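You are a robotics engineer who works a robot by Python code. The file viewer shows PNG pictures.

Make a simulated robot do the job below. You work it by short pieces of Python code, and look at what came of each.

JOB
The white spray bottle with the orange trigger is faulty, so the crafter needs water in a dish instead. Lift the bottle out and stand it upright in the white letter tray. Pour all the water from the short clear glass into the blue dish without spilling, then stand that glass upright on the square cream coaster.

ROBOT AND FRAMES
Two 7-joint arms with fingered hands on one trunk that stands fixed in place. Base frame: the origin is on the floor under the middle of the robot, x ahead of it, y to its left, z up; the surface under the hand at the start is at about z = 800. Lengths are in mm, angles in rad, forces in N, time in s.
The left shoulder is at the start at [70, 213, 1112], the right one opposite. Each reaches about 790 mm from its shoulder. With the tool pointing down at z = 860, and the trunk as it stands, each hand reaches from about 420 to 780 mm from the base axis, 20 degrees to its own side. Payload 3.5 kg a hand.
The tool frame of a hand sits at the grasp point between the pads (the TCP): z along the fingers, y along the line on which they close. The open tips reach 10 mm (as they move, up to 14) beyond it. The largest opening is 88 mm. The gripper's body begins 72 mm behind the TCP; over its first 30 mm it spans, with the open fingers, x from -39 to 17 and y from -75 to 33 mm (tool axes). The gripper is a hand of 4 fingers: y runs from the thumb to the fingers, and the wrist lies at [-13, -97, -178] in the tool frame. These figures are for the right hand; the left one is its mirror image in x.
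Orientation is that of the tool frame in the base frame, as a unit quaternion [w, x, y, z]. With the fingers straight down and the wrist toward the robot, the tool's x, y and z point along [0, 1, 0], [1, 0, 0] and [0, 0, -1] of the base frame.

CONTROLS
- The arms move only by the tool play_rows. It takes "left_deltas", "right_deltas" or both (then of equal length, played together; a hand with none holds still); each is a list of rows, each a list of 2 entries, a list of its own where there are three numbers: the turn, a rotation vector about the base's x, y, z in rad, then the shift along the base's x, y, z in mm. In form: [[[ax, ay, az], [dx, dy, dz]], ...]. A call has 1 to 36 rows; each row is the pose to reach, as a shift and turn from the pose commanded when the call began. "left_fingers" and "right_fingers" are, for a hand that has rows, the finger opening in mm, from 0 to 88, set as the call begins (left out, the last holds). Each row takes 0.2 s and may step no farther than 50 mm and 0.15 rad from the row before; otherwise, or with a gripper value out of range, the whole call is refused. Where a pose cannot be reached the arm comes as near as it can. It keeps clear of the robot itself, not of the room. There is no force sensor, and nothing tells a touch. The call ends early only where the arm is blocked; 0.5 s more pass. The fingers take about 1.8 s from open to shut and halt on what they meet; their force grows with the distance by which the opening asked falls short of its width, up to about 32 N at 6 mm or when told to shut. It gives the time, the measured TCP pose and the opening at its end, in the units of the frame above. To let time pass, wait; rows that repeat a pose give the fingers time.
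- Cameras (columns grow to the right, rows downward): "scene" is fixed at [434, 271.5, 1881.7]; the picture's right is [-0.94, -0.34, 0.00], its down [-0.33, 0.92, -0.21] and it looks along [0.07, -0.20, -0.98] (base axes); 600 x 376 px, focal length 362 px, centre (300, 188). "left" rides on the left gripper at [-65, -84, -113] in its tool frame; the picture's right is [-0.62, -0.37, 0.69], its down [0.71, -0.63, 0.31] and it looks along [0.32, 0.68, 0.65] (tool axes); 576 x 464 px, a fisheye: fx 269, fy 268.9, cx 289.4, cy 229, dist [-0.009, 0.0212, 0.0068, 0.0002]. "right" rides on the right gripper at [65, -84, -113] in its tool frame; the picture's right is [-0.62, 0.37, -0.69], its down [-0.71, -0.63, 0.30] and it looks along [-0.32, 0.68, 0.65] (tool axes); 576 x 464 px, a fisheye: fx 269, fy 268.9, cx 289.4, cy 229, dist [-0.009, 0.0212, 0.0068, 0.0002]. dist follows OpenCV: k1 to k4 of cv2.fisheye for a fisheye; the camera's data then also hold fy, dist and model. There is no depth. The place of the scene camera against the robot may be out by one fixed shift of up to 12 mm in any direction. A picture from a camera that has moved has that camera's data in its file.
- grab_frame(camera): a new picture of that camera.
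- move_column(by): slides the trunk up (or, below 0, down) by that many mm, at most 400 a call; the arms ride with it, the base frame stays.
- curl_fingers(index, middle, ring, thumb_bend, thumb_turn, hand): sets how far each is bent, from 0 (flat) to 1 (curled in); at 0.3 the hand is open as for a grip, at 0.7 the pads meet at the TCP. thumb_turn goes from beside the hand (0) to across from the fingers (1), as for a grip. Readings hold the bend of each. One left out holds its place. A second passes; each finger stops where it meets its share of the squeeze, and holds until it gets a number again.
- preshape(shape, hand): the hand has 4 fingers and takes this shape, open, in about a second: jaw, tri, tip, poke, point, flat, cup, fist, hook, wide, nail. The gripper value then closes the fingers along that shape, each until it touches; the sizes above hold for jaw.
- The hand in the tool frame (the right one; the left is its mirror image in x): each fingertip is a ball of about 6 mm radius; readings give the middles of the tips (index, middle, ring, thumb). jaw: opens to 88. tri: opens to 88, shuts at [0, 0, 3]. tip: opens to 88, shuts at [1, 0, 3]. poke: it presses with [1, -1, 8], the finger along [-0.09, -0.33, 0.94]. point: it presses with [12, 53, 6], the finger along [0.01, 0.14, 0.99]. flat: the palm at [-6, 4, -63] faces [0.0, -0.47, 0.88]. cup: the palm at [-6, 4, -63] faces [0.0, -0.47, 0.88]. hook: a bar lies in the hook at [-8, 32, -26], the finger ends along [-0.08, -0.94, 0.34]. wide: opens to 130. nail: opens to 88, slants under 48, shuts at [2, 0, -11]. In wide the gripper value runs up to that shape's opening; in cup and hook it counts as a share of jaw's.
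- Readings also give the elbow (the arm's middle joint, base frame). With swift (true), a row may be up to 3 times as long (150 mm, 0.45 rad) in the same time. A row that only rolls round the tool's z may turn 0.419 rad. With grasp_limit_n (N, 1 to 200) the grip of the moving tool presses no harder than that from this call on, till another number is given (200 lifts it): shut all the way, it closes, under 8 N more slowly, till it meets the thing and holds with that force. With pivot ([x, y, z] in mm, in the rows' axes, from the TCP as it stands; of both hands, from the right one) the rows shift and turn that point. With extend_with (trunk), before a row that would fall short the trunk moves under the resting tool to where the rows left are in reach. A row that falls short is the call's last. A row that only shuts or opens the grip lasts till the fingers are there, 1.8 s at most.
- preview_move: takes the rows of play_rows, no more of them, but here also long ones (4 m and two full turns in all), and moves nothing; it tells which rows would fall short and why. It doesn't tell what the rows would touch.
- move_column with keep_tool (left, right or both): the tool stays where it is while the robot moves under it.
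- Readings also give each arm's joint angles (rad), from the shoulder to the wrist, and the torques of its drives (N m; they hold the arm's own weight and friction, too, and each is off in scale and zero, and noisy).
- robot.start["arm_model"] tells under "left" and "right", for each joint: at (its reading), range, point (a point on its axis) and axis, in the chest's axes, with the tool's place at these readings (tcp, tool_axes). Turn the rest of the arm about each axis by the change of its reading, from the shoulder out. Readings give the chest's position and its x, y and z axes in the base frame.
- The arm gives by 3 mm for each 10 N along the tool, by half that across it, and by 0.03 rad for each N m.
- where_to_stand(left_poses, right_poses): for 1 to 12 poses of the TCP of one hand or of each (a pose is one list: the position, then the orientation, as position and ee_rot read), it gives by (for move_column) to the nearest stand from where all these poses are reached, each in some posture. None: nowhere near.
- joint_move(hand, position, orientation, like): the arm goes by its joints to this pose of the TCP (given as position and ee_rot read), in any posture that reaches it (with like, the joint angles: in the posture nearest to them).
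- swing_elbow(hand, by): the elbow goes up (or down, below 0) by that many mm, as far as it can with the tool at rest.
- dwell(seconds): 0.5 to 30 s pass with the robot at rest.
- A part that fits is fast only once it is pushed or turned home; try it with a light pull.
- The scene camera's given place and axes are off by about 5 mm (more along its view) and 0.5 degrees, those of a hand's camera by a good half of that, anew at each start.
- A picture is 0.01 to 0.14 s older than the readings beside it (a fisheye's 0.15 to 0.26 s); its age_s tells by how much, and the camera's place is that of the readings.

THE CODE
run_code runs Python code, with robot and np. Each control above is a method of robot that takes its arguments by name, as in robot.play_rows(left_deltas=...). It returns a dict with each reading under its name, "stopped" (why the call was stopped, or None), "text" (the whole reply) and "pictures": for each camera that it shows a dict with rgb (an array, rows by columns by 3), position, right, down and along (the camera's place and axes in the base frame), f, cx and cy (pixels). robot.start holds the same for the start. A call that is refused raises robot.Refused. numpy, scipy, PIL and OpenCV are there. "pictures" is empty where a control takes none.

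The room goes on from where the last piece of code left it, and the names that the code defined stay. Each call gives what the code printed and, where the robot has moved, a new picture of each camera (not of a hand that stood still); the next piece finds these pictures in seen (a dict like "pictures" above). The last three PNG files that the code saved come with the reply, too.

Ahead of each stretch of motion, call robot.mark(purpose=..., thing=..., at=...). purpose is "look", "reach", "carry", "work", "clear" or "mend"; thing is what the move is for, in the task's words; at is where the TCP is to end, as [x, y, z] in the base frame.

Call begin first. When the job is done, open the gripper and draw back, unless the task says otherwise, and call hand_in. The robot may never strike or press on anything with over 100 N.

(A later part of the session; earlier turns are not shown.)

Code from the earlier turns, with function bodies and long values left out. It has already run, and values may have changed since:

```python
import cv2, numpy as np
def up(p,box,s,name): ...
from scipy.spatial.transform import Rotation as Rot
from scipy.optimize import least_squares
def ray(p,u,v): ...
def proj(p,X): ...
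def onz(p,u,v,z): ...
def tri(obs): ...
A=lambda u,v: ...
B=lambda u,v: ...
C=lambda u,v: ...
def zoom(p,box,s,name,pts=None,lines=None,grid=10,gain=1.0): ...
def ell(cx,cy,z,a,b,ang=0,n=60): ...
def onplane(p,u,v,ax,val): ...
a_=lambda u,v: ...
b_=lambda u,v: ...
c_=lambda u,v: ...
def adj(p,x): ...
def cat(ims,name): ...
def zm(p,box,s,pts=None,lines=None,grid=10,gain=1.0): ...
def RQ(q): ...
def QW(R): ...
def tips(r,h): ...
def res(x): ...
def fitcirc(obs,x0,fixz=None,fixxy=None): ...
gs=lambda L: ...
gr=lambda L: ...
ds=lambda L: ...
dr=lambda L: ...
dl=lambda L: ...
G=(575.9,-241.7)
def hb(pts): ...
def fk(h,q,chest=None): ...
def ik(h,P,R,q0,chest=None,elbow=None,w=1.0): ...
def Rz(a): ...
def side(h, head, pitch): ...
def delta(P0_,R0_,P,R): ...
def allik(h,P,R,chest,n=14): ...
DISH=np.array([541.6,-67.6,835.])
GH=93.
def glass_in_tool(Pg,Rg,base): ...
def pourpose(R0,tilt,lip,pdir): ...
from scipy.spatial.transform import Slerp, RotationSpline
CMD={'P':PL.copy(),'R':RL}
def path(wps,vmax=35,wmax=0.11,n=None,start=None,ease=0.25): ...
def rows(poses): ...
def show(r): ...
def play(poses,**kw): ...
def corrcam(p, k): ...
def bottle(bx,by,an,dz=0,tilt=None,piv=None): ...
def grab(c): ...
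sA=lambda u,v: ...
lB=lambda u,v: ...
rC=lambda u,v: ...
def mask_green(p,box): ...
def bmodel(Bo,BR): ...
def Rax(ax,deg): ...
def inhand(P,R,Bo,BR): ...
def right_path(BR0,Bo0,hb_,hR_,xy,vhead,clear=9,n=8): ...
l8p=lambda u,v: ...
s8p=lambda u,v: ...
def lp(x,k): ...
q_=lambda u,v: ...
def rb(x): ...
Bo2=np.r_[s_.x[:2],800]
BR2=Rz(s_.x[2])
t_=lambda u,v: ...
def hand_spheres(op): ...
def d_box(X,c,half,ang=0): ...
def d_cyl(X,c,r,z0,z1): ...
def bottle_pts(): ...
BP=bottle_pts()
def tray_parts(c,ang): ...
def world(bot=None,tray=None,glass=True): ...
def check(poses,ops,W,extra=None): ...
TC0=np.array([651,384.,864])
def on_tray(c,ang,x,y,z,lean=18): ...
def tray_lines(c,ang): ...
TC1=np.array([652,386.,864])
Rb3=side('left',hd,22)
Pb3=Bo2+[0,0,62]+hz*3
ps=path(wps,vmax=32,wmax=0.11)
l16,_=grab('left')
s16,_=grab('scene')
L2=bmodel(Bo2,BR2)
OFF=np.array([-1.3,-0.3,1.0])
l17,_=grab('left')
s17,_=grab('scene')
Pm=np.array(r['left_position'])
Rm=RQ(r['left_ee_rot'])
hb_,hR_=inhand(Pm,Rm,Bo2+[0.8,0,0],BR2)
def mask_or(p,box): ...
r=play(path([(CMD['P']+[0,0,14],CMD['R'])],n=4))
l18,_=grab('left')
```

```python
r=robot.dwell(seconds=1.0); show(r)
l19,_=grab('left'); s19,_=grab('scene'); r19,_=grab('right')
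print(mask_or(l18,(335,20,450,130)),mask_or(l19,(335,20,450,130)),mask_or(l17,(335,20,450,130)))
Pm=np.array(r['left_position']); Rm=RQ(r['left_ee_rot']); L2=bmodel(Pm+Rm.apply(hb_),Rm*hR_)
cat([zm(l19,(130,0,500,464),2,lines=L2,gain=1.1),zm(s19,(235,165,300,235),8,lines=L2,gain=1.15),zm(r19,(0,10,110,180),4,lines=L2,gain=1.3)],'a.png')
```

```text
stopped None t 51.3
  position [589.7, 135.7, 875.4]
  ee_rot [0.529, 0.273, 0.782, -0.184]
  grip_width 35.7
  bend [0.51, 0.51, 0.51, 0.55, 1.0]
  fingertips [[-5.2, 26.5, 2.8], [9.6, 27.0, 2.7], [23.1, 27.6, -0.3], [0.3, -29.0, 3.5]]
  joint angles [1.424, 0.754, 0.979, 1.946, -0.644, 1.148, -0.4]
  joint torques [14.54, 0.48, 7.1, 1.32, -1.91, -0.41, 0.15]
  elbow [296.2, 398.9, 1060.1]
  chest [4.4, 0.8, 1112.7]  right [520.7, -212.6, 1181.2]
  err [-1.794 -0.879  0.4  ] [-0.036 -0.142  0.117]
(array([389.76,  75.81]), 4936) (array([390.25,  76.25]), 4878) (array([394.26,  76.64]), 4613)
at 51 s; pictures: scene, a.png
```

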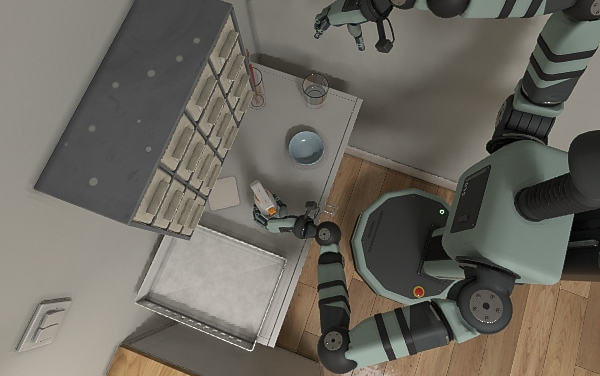

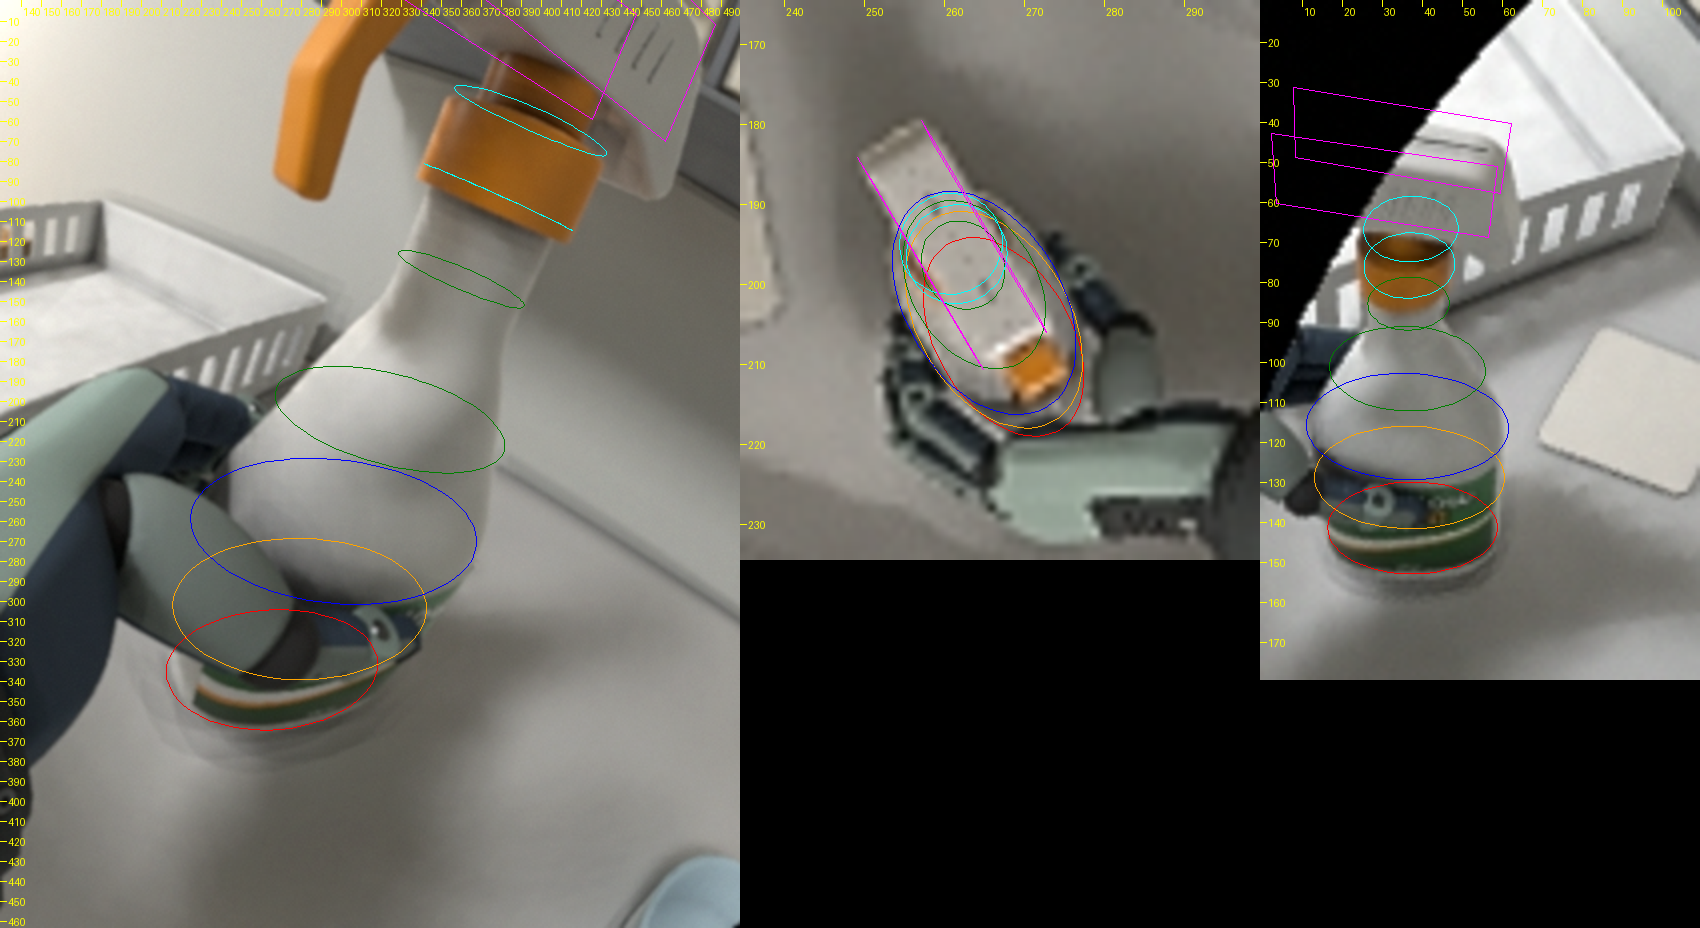

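```python
OFF=np.array([-1.6,-0.6,0.5])
Rb4=side('left',-28,22); Pb4=np.array([605,378,861.5+3+11])
wps=[([591,140,915],Rb3),([594,185,946],Rb3),([603,335,946],Rb4),([605,377,915],Rb4),(Pb4-OFF,Rb4)]
ps=path(wps,vmax=18,wmax=0.05,ease=0.22); print(len(ps))
W=world(None,(TC1,-0.005)); check(ps,45,W)
dm=[]
for p,R in ps:
    X=(R*hR_).apply(BP)+p+R.apply(hb_); dm.append([min(W[k](X).min() for k in('trayR','trayF','trayL')),W['cab'](X).min()])
print(np.min(dm,0)); print(robot.preview_move(left_deltas=rows(ps))['text'])
assert np.min(dm,0)[0]>12
r=play(ps)
l20,_=grab('left'); s20,_=grab('scene')
print(mask_or(l20,(335,20,450,130)))
Pm=np.array(r['left_position']); Rm=RQ(r['left_ee_rot']); L2=bmodel(Pm+Rm.apply(hb_),Rm*hR_); print(Pm+Rm.apply(hb_))
cat([zm(l20,(130,0,500,464),2,lines=L2,gain=1.1),zm(s20,(125,210,320,365),5,lines=L2,gain=1.1)],'a.png')
```

```text
25
{'table': (44.6, 24, [23.0, 28.0, 3.0]), 'trayR': (48.9, 0, [22.0, 15.0, -70.0]), 'trayL': (67.5, 24, [22.0, 15.0, -70.0]), 'trayF': (43.3, 24, [13.0, -55.0, -123.0])}
[20.444 39.457]
every row is in reach
left fingertips at the last pose, as now bent (base frame): [[622.0, 400.0, 880.0], [617.0, 402.0, 867.0], [611.0, 407.0, 855.0], [594.0, 351.0, 875.0]]
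stopped None t 57.1
  position [606.0, 377.7, 875.3]
  ee_rot [0.543, 0.201, 0.804, -0.133]
  grip_width 35.3
  bend [0.51, 0.5, 0.51, 0.55, 1.0]
  fingertips [[-5.2, 26.5, 2.8], [10.1, 27.5, 3.8], [23.1, 27.6, -0.3], [0.3, -29.0, 3.5]]
  joint angles [1.267, 1.262, 1.265, 1.778, -0.353, 0.693, -0.265]
  joint torques [12.62, 3.81, 7.81, 1.04, -2.43, -0.12, 0.11]
  elbow [177.8, 486.2, 1074.2]
  chest [3.4, 1.9, 1113.9]  right [520.1, -211.5, 1180.0]
  err [-0.6 -0.9  0.3] [ 0.222 -0.123  0.099]
(array([385.19,  76.19]), 4781)
[604.201 380.261 813.801]
at 57 s; pictures: scene, left, a.png
```

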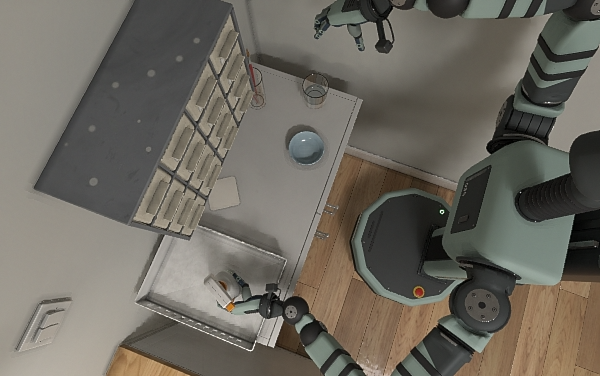

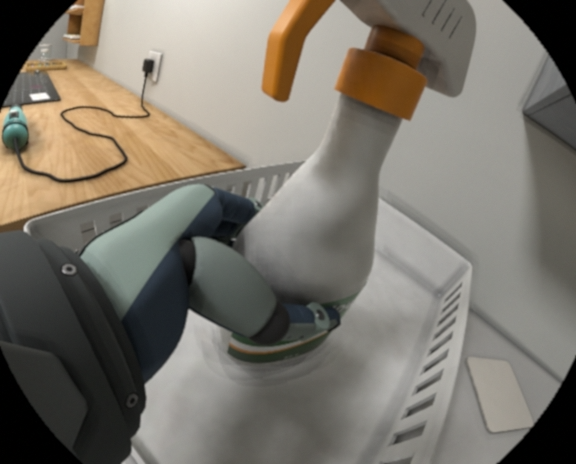

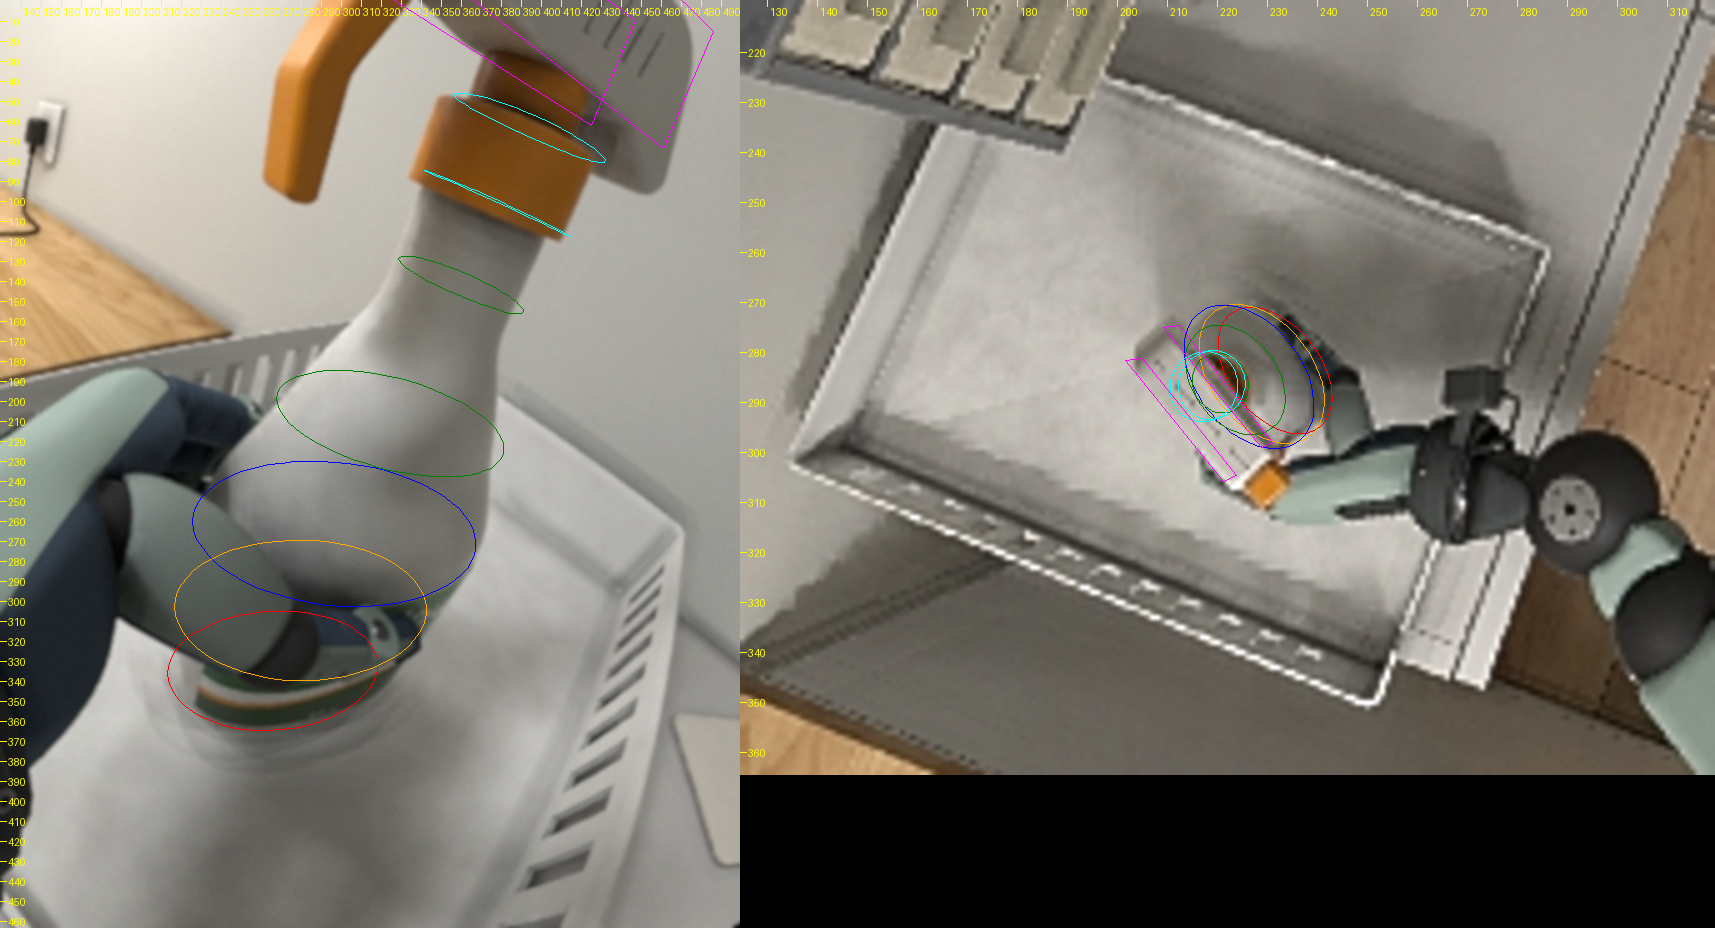

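```python
r=play(path([(CMD['P']+[0,0,-11.5],side('left',-28,24))],n=5))
l21,_=grab('left'); print(mask_or(l21,(325,20,450,130)))
```

```text
stopped None t 58.3
  position [605.7, 378.9, 865.6]
  ee_rot [0.53, 0.202, 0.813, -0.132]
  grip_width 35.3
  bend [0.51, 0.5, 0.51, 0.55, 1.0]
  fingertips [[-5.2, 26.5, 2.8], [10.1, 27.5, 3.8], [22.4, 27.1, 0.1], [0.3, -29.0, 3.5]]
  joint angles [1.271, 1.255, 1.26, 1.765, -0.312, 0.695, -0.25]
  joint torques [11.27, 2.99, 6.8, 0.54, -1.77, -0.15, 0.08]
  elbow [180.7, 487.9, 1068.9]
  chest [3.5, 2.8, 1114.2]  right [520.4, -211.2, 1182.0]
  err [-0.9  0.3  2.1] [-0.124 -0.17   0.074]
(array([385.51,  75.27]), 4800)
at 58 s; pictures: scene, left
```

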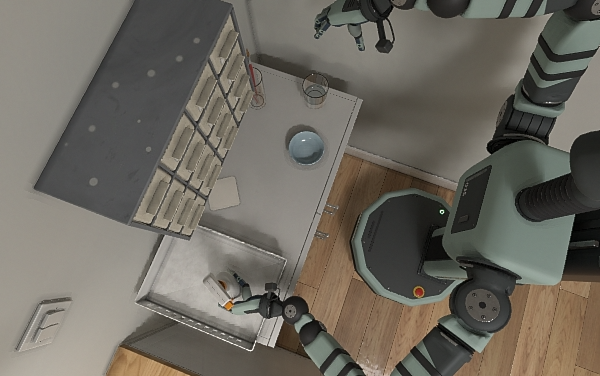

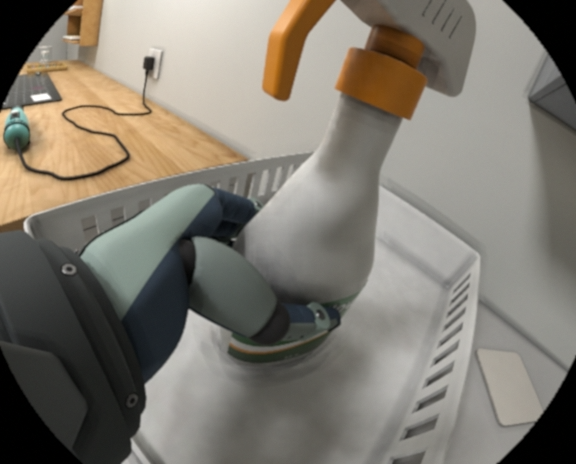

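```python
robot.mark(purpose='clear',thing='white spray bottle',at=(CMD['P']-CMD['R'].apply([0,0,75])).round().tolist())
r=play([(CMD['P'],CMD['R'])],left_fingers=88)
Bo3=np.array([604.5,380.5,803.]); BR3=Rz(np.radians(-118))
l22,_=grab('left'); s22,_=grab('scene'); L2=bmodel(Bo3,BR3)
cat([zm(l22,(130,0,500,464),2,lines=L2,gain=1.1),zm(s22,(125,210,320,365),5,lines=L2,gain=1.1)],'a.png')
GHD=-62
Rg=side('left',GHD,22); hz=np.array([np.cos(np.radians(GHD)),np.sin(np.radians(GHD)),0])
Pg=np.array([G[0],G[1],853.])+hz*4
gb,gu=glass_in_tool(Pg,Rg,[G[0],G[1],800])
GP=np.concatenate([ell(0,0,w,33+6.5*w/93,33+6.5*w/93,n=48) for w in np.linspace(0,93,20)])
gR=Rg.inv()
def glass_pts(p,R): return R.apply(gR.apply(GP)+gb)+p
def d_dish(X):
    rr=np.linalg.norm(X[:,:2]-DISH[:2],axis=1); return np.where(X[:,2]>836,np.hypot(rr-53,X[:,2]-836),np.abs(rr-50)-5)
W=world((Bo3,BR3),(TC1,-0.005),glass=False)
for h,pd in((-50,-100),(-50,-92),(-50,-85),(-60,-98)):
    R0=side('left',h,22); d=np.array([np.cos(np.radians(pd)),np.sin(np.radians(pd)),0]); ps_=[]
    for t,z in((0,945),(25,912),(45,882),(58,866),(70,858),(90,852),(110,852)):
        ps_.append(pourpose(R0,t,np.r_[DISH[:2],z]-d*14,pd))
    print(h,pd,'glass-dish',[round(d_dish(glass_pts(p,R)).min()) for p,R in ps_],'glass low',[round(glass_pts(p,R)[:,2].min()) for p,R in ps_])
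    check(ps_,72,W); p,R=ps_[-1]; print('  wrist',np.round(p+R.apply([13,-97,-178])),'cam',np.round(p+R.apply([-65,-84,-113])))
    print('  ',robot.preview_move(left_deltas=rows([([490,390,940],CMD['R']),(Pg-Rg.apply([0,0,80]),Rg),(Pg,Rg),(Pg+[0,0,55],Rg)]+ps_))['text'].split('\n')[0])
```

```text
stopped None t 61.2
  position [605.1, 378.3, 864.5]
  ee_rot [0.529, 0.202, 0.813, -0.132]
  grip_width 88.7
  bend [0.3, 0.3, 0.3, 0.3, 0.97]
  fingertips [[-5.1, 49.7, 1.6], [9.4, 49.4, 3.3], [23.5, 50.0, 0.0], [0.0, -50.7, 0.9]]
  joint angles [1.269, 1.25, 1.258, 1.758, -0.314, 0.691, -0.248]
  joint torques [10.04, 2.63, 5.85, 1.16, -1.11, 0.02, -0.04]
  elbow [181.7, 485.5, 1068.5]
  chest [3.4, 2.7, 1114.1]  right [520.7, -211.1, 1181.8]
  err [-1.5 -0.3  1. ] [-0.1   -0.077  0.059]
-50 -100 glass-dish [16, 1, 9, 8, 10, 18, 30] glass low [852, 830, 821, 822, 832, 852, 852]
{'table': (28.3, 6, [-68.0, -88.0, -118.0]), 'dish': (2.3, 3, [0.0, -42.0, 3.0])}
  wrist [351. -58. 914.] cam [ 422. -100.  853.]
   every row is in reach
-50 -92 glass-dish [16, 1, 9, 8, 10, 18, 30] glass low [852, 830, 821, 822, 832, 852, 852]
{'table': (41.2, 3, [0.0, -42.0, 3.0]), 'dish': (5.6, 3, [0.0, -42.0, 3.0])}
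  wrist [357. -94. 939.] cam [ 426. -122.  868.]
   every row is in reach
-50 -85 glass-dish [16, 1, 9, 8, 10, 18, 30] glass low [852, 830, 821, 822, 832, 852, 852]
{'table': (44.1, 3, [0.0, -42.0, 3.0]), 'dish': (9.5, 3, [0.0, -42.0, 3.0])}
  wrist [ 371. -123.  959.] cam [ 435. -140.  881.]
   left hand would fall short: row 11 (row 11: joint 6 at its end (1 is at the shoulder); short by 4.0 mm and 0.052 rad; the last pose is in reach with the trunk moved by 50.0 mm; with extend_with the robot looks for a place from which the rows are in reach)
-60 -98 glass-dish [16, 1, 9, 8, 10, 18, 30] glass low [852, 830, 820, 822, 832, 852, 852]
{'table': (42.8, 3, [0.0, -42.0, 3.0]), 'dish': (7.8, 3, [0.0, -42.0, 3.0])}
  wrist [360. -80. 950.] cam [ 421. -112.  875.]
   every row is in reach
at 61 s; pictures: scene, left, a.png
```

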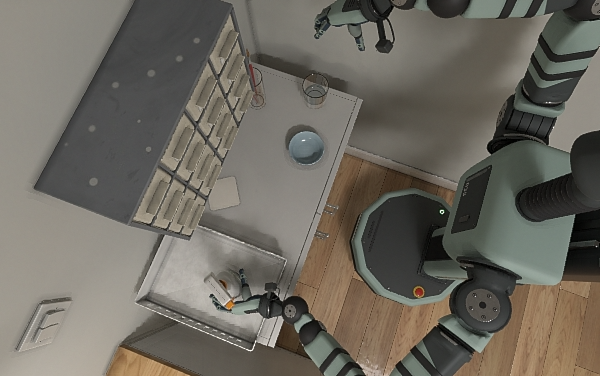

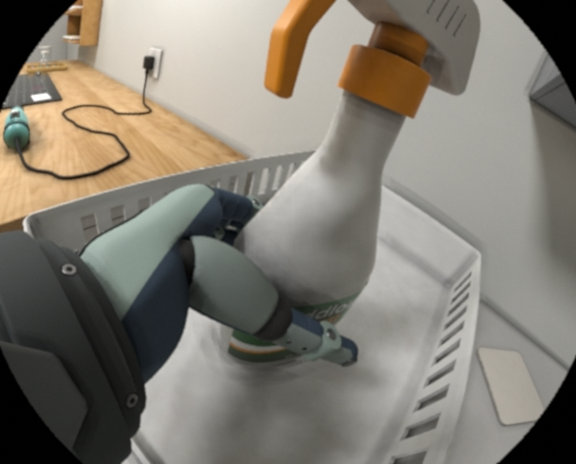

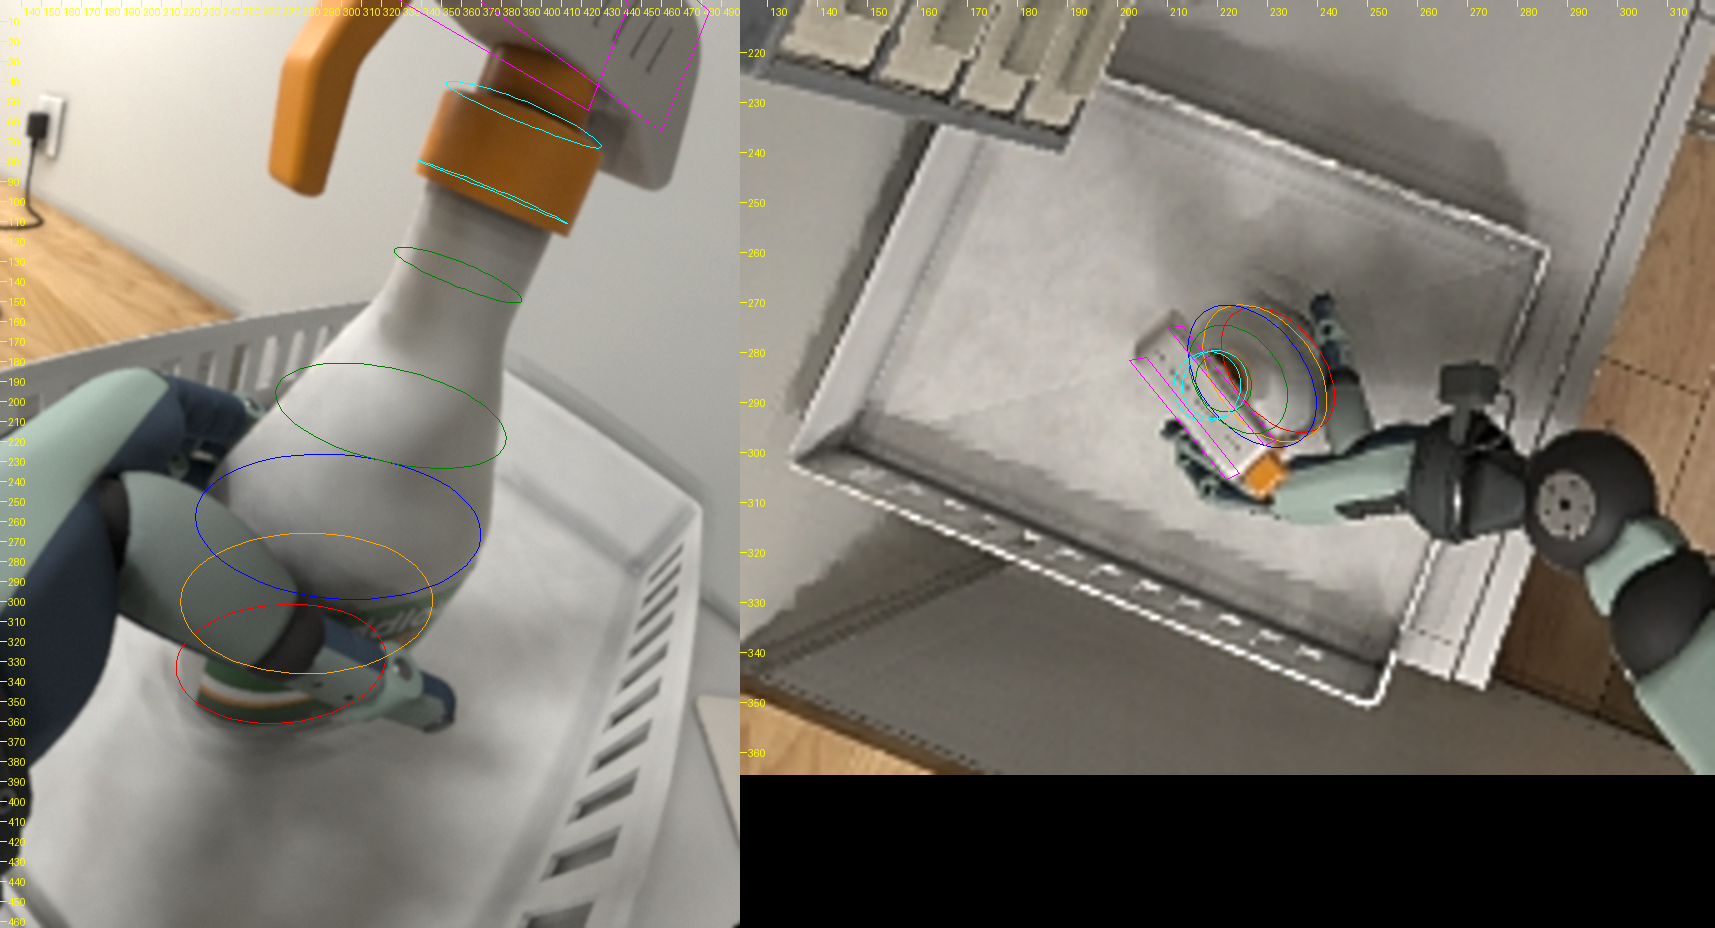

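```python
OFF=np.array([-1.2,-0.5,1.0])
W=world((Bo3,BR3),(TC1,-0.005),glass=True)
sl=Slerp([0,1],Rot.concatenate([CMD['R'],Rg]))
pre=Pg-Rg.apply([0,0,72])+[0,0,6]
out=CMD['P']-CMD['R'].apply([0,0,78])
ps1=path([(out,CMD['R']),([478,385,930],sl(0.05)),([470,230,945],sl(0.3)),([505,-70,935],sl(0.9)),(pre-OFF,Rg)],vmax=40,wmax=0.1,ease=0.22); print(len(ps1))
check(ps1[1:],112,W); check([(p+OFF,R) for p,R in path([(Pg-OFF,Rg)],start=ps1[-1],n=8)],112,W)
print(robot.preview_move(left_deltas=rows(ps1))['text'])
```

```text
25
{'table': (42.2, 0, [23.0, 62.0, -5.0]), 'dish': (34.5, 23, [23.0, 64.0, -32.0]), 'glass': (43.1, 23, [0.0, -62.0, -5.0]), 'bottle': (19.9, 0, [0.0, -50.0, -38.0]), 'trayR': (55.1, 10, [23.0, 62.0, -5.0]), 'trayL': (22.5, 2, [23.0, 64.0, -32.0]), 'trayF': (43.1, 0, [13.0, -55.0, -123.0])}
{'table': (25.5, 7, [23.0, 62.0, -5.0]), 'dish': (25.8, 3, [22.0, 15.0, -70.0]), 'brush': (62.2, 7, [-5.0, 62.0, -5.0]), 'glass': (4.2, 7, [0.0, 15.0, -70.0])}
left hand would fall short: row 11, 12 (row 11: joint 4 at its end (1 is at the shoulder); short by 10.0 mm and 0.0 rad; another posture of the arm reaches the last pose; with extend_with the robot looks for a place from which the rows are in reach)
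left fingertips at the last pose, as now bent (base frame): [[592.0, -166.0, 890.0], [590.0, -162.0, 877.0], [586.0, -155.0, 865.0], [502.0, -211.0, 885.0]]
at 61 s; pictures: scene
```

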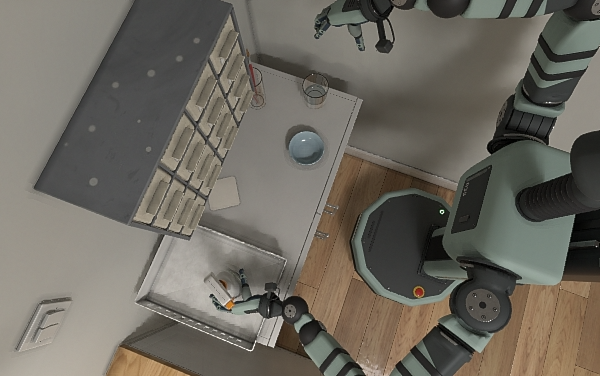

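```python
Pg=np.array([G[0],G[1],853.])+hz*2
pre=Pg-Rg.apply([0,0,72])+[0,0,6]
ps1=path([(out,CMD['R']),([505,370,922],sl(0.03)),([525,230,932],sl(0.25)),([530,-60,932],sl(0.85)),(pre-OFF,Rg)],vmax=40,wmax=0.1,ease=0.22); print(len(ps1))
check(ps1[1:],112,W)
pv=robot.preview_move(left_deltas=rows(ps1))['text']; print(pv)
```

```text
23
{'table': (42.0, 0, [23.0, 62.0, -5.0]), 'dish': (33.8, 21, [23.0, 64.0, -32.0]), 'glass': (44.6, 21, [0.0, -62.0, -5.0]), 'bottle': (19.9, 0, [0.0, -50.0, -38.0]), 'trayR': (43.3, 8, [23.0, 62.0, -5.0]), 'trayL': (22.4, 2, [23.0, 64.0, -32.0]), 'trayF': (43.1, 0, [13.0, -55.0, -123.0])}
every row is in reach
left fingertips at the last pose, as now bent (base frame): [[591.0, -164.0, 890.0], [589.0, -161.0, 877.0], [585.0, -154.0, 865.0], [501.0, -210.0, 885.0]]
at 61 s; pictures: scene
```

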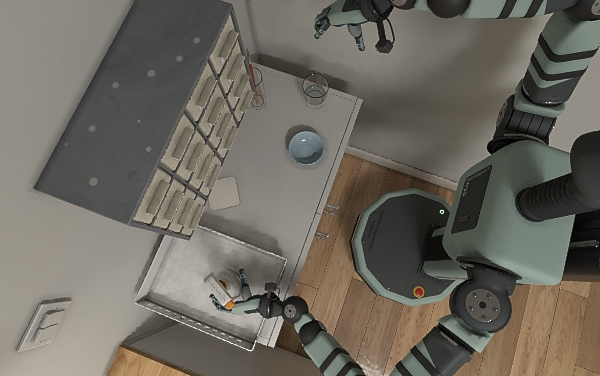

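```python
robot.mark(purpose='reach',thing='short clear glass',at=Pg.round().tolist())
r=play(ps1,left_fingers=112)
l23,_=grab('left'); s23,_=grab('scene'); r23,_=grab('right')
def gl(c,z0=800): return [(ell(c[0],c[1],z0+z,rr,rr),col) for z,rr,col in [(0,33,'red'),(93,38.8,'blue'),(38,33,'green')]]
cat([zm(l23,(230,150,500,420),4,lines=gl(G),pts=tips(r,'left'),gain=1.2),zm(r23,(90,220,240,370),5,lines=gl(G),pts=tips(r,'left'),gain=1.3)],'a.png')
```

```text
stopped None t 66.3
  position [546.1, -185.2, 887.5]
  ee_rot [0.479, 0.426, 0.712, -0.285]
  grip_width 111.9
  bend [0.22, 0.22, 0.2, 0.0, 1.0]
  fingertips [[-5.1, 60.6, -4.3], [9.0, 61.9, -3.7], [22.9, 61.9, -7.5], [0.0, -62.7, -4.7]]
  joint angles [1.089, 0.065, 1.456, 1.553, -0.429, 1.091, -0.702]
  joint torques [12.77, -2.99, 5.68, 2.03, -0.96, -0.34, 0.0]
  elbow [330.8, 204.0, 971.1]
  chest [3.8, -0.9, 1110.3]  right [519.9, -213.8, 1181.3]
  err [-0.598 -1.177  2.528] [ 0.252 -0.013  0.302]
at 66 s; pictures: scene, left, a.png
```

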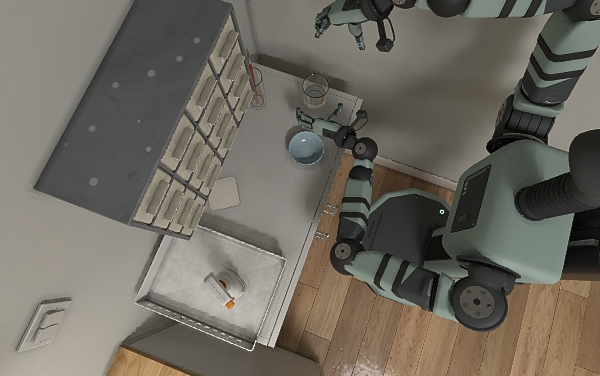

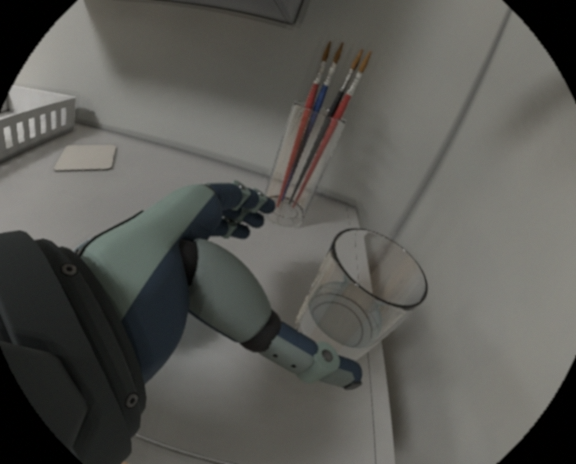

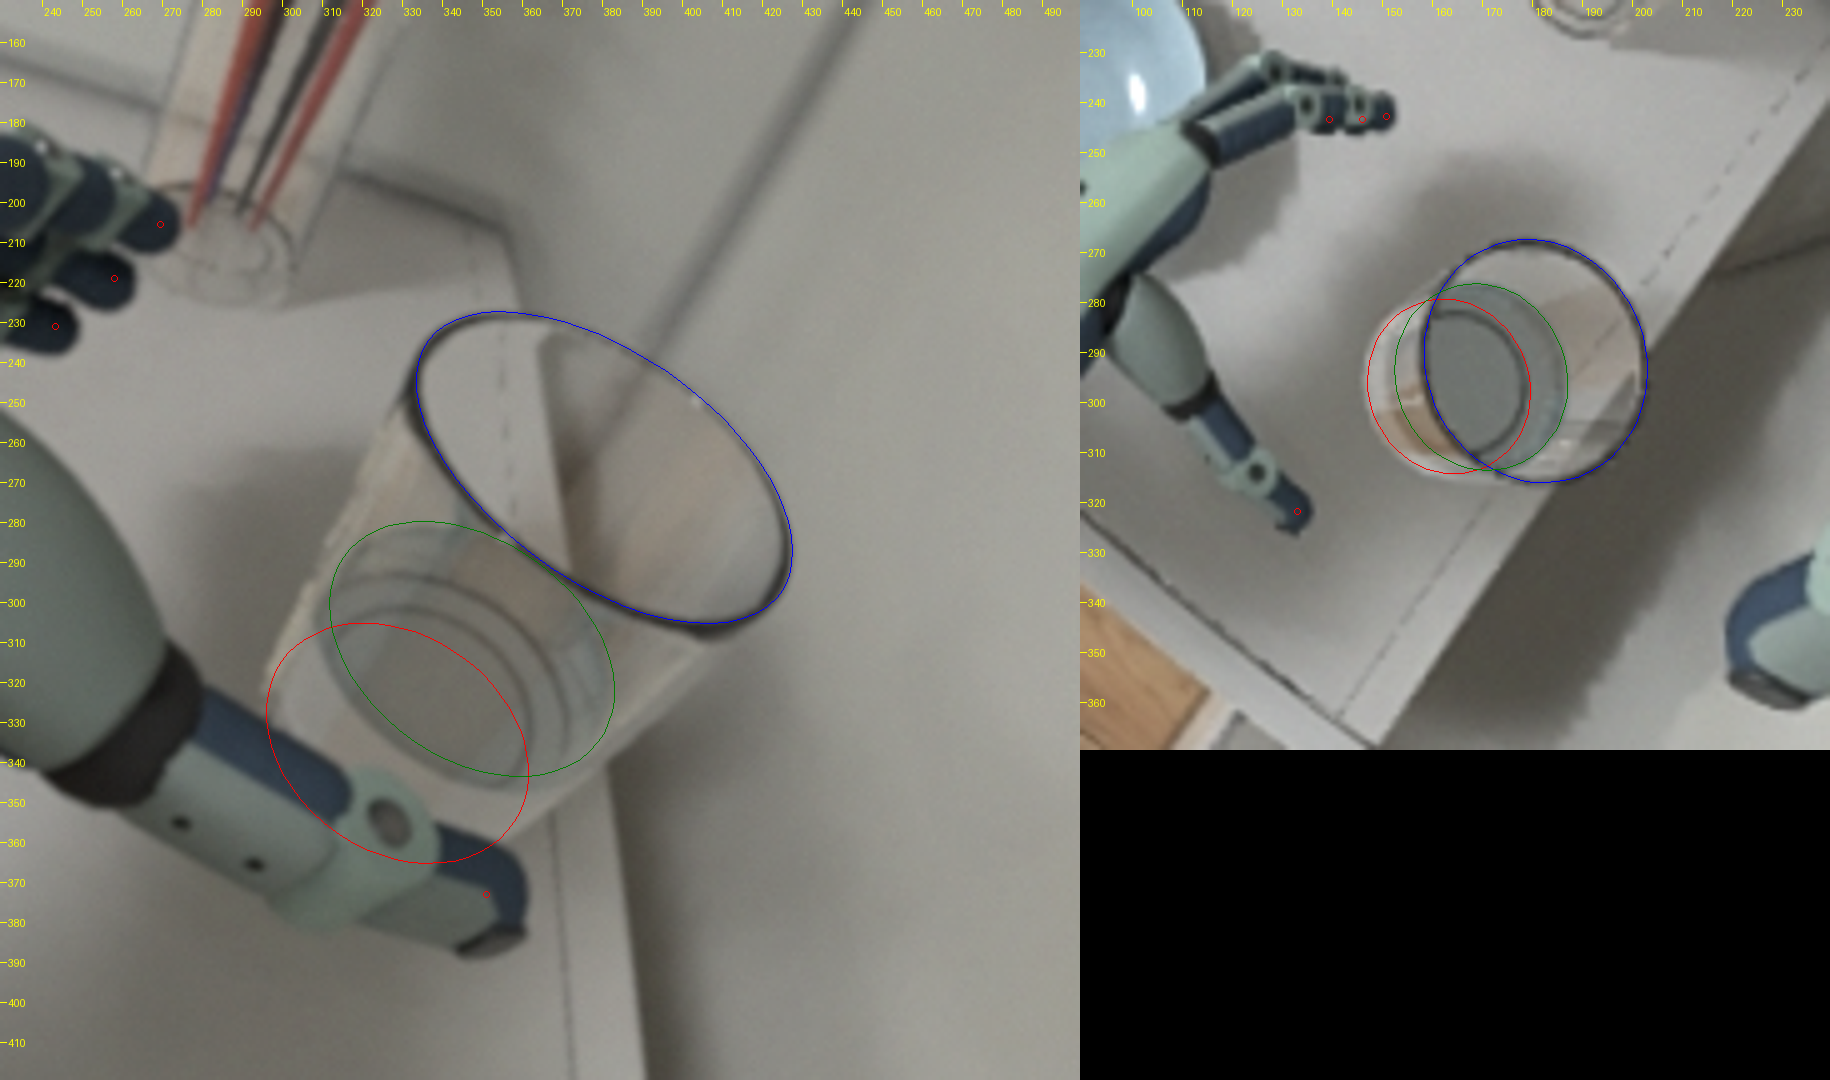

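```python
OFF=np.array([-0.8,-1.2,2.0])
r=play(path([(Pg-OFF,Rg)],vmax=20))
print('true err',np.array(r['left_position'])-Pg)
r=play([(CMD['P'],CMD['R'])]*4,left_fingers=0)
l24,_=grab('left'); s24,_=grab('scene'); r24,_=grab('right')
cat([zm(l24,(170,130,440,400),4,lines=gl(G),pts=tips(r,'left'),gain=1.2),zm(r24,(90,220,240,370),5,lines=gl(G),pts=tips(r,'left'),gain=1.3)],'a.png')
```

```text
stopped None t 68.4
  position [577.7, -243.4, 851.8]
  ee_rot [0.48, 0.424, 0.713, -0.285]
  grip_width 111.9
  bend [0.22, 0.22, 0.2, 0.0, 1.0]
  fingertips [[-5.1, 60.6, -4.3], [9.0, 61.9, -3.7], [22.9, 61.9, -7.5], [0.0, -62.7, -4.7]]
  joint angles [1.038, -0.18, 1.473, 1.107, -0.34, 0.897, -0.611]
  joint torques [13.14, -3.87, 4.76, 2.58, -0.96, -0.38, 0.0]
  elbow [314.0, 131.9, 965.2]
  chest [3.8, -1.2, 1110.3]  right [519.9, -213.8, 1181.3]
  err [ 0.061 -1.134  0.8  ] [0.126 0.027 0.547]
true err [ 0.861  0.066 -1.2  ]
stopped None t 71.0
  position [577.5, -243.6, 852.0]
  ee_rot [0.48, 0.426, 0.713, -0.284]
  grip_width 70.2
  bend [0.41, 0.4, 0.42, 0.36, 0.98]
  fingertips [[-3.6, 37.2, 3.8], [9.9, 39.4, 2.3], [22.4, 37.0, -0.1], [0.8, -41.2, 2.6]]
  joint angles [1.04, -0.18, 1.471, 1.107, -0.342, 0.897, -0.613]
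  joint torques [13.19, -3.87, 4.52, 2.14, -1.11, -0.25, 0.08]
  elbow [316.3, 130.7, 963.2]
  chest [3.7, -1.2, 1110.3]  right [519.9, -213.9, 1181.4]
  err [-0.139 -1.334  1.   ] [ 0.317 -0.088  0.439]
at 71 s; pictures: scene, left, a.png
```

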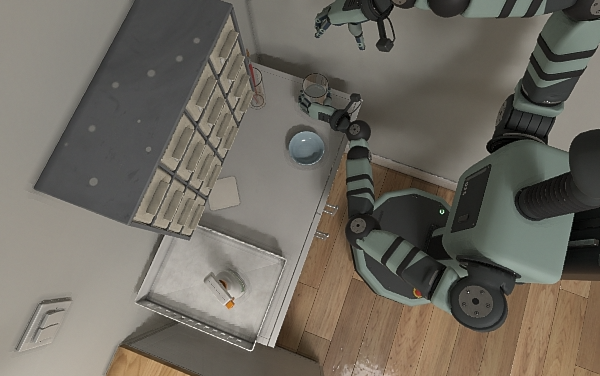

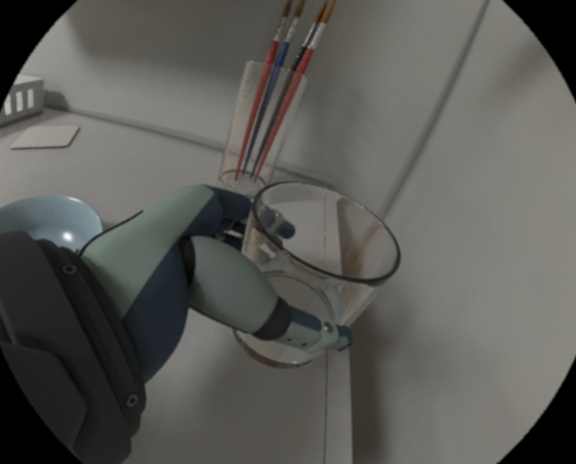

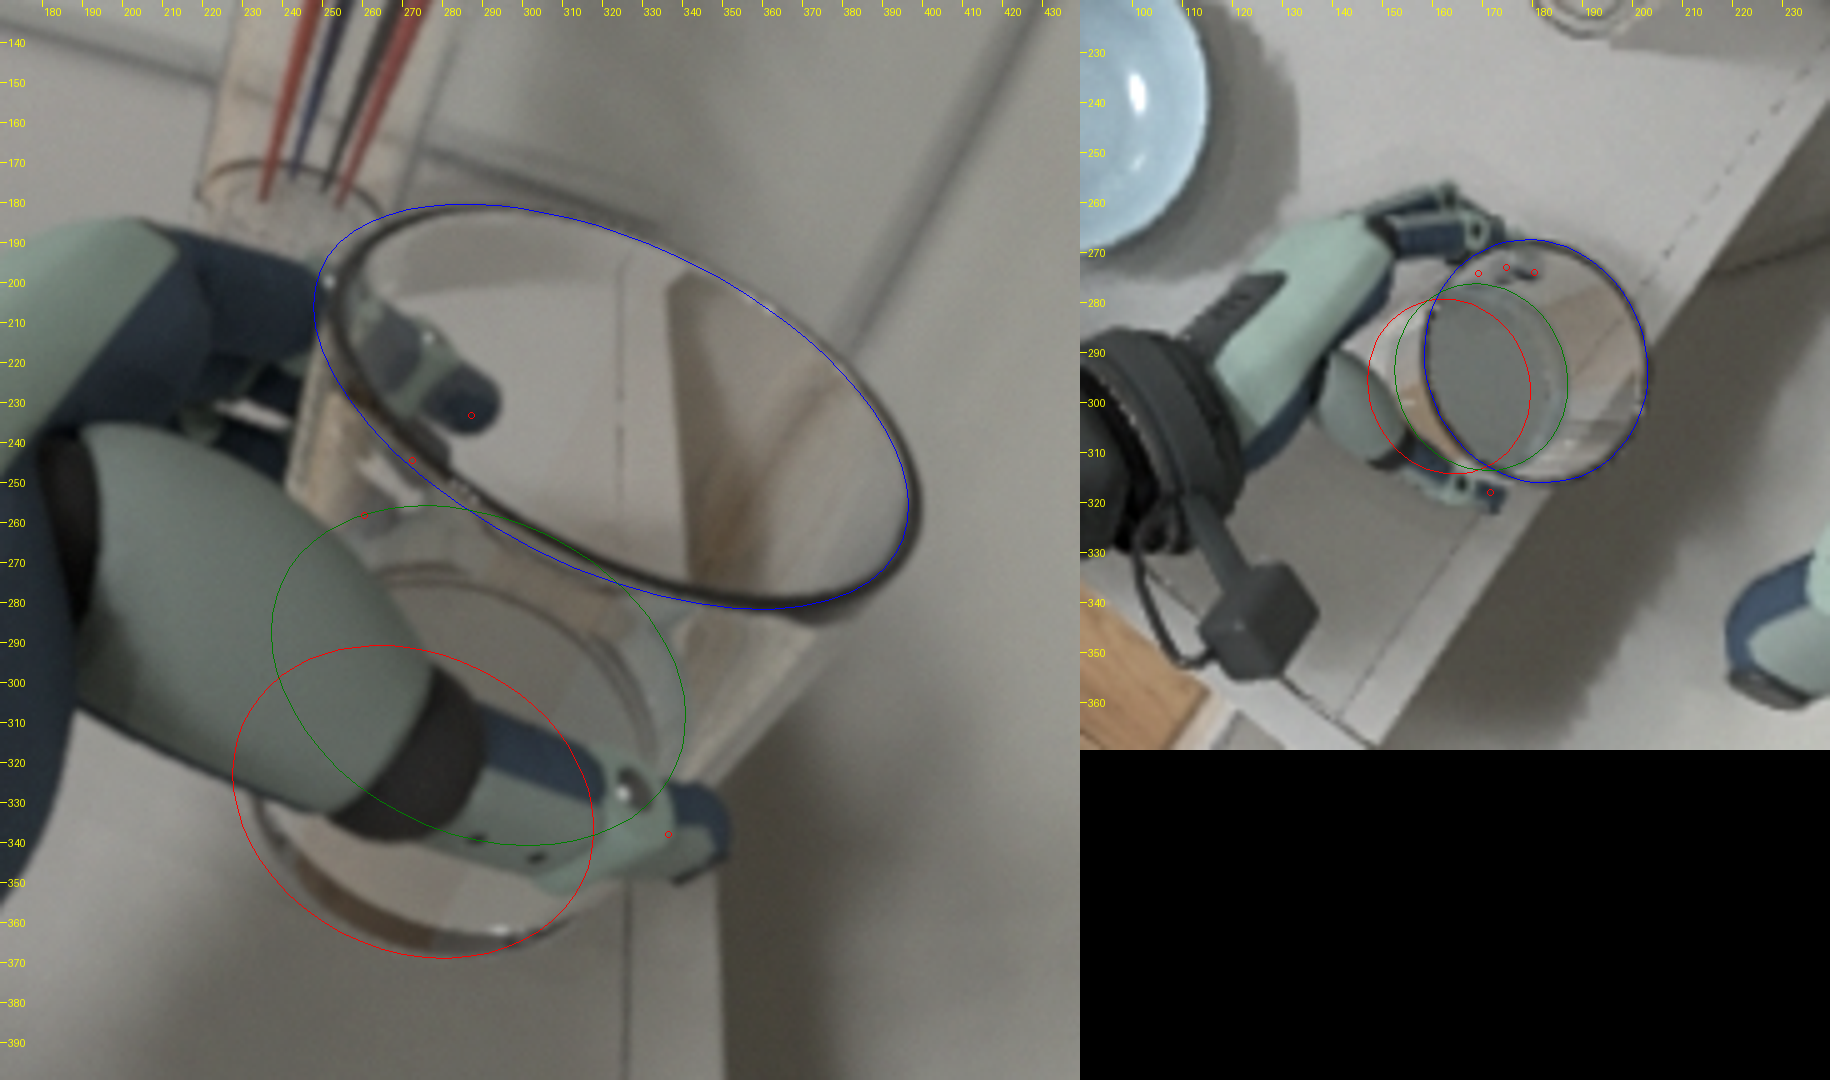

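```python
from scipy.ndimage import map_coordinates
def rimpts(p,ring,half=7):
    g=p['rgb'].astype(float).mean(2); uv=proj(p,ring); c=uv.mean(0); out=[]
    tn=np.gradient(uv,axis=0); nn=np.c_[tn[:,1],-tn[:,0]]; nn/=np.linalg.norm(nn,axis=1)[:,None]
    s=np.arange(-half,half+.01,.25)
    for q,n_ in zip(uv,nn):
        pr=map_coordinates(g,[q[1]+s*n_[1],q[0]+s*n_[0]],order=1); j=pr.argmin()
        if 8<j<len(s)-9 and min(pr[:j].max(),pr[j:].max())-pr[j]>22: out.append(q+s[j]*n_)
    return np.array(out)
def glass_pose(p,R,gb_,gR_): return p+R.apply(gb_),R*gR_
def fit_rim(pic,o,B,rr=38.3):
    pts=rimpts(pic,B.apply(ell(0,0,GH,rr,rr,n=90))+o); 
    rays=np.array([ray(pic,u,v)[1] for u,v in pts]); c0=np.array(pic['position'])
    def f(x):
        Bn=B*Rot.from_rotvec([x[3],x[4],0]); piv=o+B.apply([0,0,48])+x[:3]; c=piv+Bn.apply([0,0,GH-48]); n_=Bn.apply([0,0,1.])
        t=((c-c0)@n_)/(rays@n_); X=c0+rays*t[:,None]
        return np.r_[(np.linalg.norm(X-c,axis=1)-rr)/0.4,x[:3]/3,x[3:]/0.05]
    s=least_squares(f,np.zeros(5),loss='soft_l1'); x=s.x
    Bn=B*Rot.from_rotvec([x[3],x[4],0]); on=o+B.apply([0,0,48])+x[:3]-Bn.apply([0,0,48])
    return on,Bn,x,len(pts),np.median(np.abs(s.fun))*0.4
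Pm=np.array(r['left_position']); Rm=RQ(r['left_ee_rot'])
o,B,x,n_,e=fit_rim(l24,np.array([G[0],G[1],800.]),Rot.identity()); print(o,x[:3],np.degrees(x[3:]),n_,e)
gb,gR=inhand(Pm,Rm,np.array([G[0]+.6,G[1]-.6,800.]),Rot.identity()); gu=gR.apply([0,0,1.])
robot.mark(purpose='carry',thing='short clear glass',at=[565,-15,890])
r=play(path([(CMD['P']+[0,0,13],CMD['R'])],n=4))
l25,_=grab('left')
Pm=np.array(r['left_position']); Rm=RQ(r['left_ee_rot'])
o,B,x,n_,e=fit_rim(l25,*glass_pose(Pm,Rm,gb,gR)); print(o,x[:3],np.degrees(x[3:]),n_,e)
cat([zm(l24,(170,130,440,400),3,gain=1.2),zm(l25,(170,130,440,400),3,gain=1.2)],'a.png')
```

```text
[ 578.979 -244.438  799.462] [ 2.617 -2.714 -0.54 ] [-0.028 -0.552] 51 0.1836536721684503
stopped None t 72.1
  position [576.4, -243.1, 863.4]
  ee_rot [0.479, 0.425, 0.714, -0.285]
  grip_width 70.2
  bend [0.41, 0.4, 0.42, 0.36, 0.99]
  fingertips [[-4.8, 38.6, 3.1], [9.9, 39.4, 2.3], [22.4, 37.0, -0.1], [0.8, -41.2, 2.6]]
  joint angles [1.056, -0.169, 1.494, 1.147, -0.321, 0.927, -0.618]
  joint torques [15.04, -5.18, 6.09, 2.8, -1.67, -0.63, 0.16]
  elbow [317.6, 135.1, 970.2]
  chest [3.9, -1.8, 1112.4]  right [520.2, -214.0, 1181.2]
  err [-1.239 -0.834 -0.6  ] [0.263 0.13  0.481]
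[ 579.41  -244.797  810.852] [ 3.546 -2.865 -0.553] [-0.097 -0.79 ] 51 0.12992516705036294
at 72 s; pictures: scene, left, a.png
```

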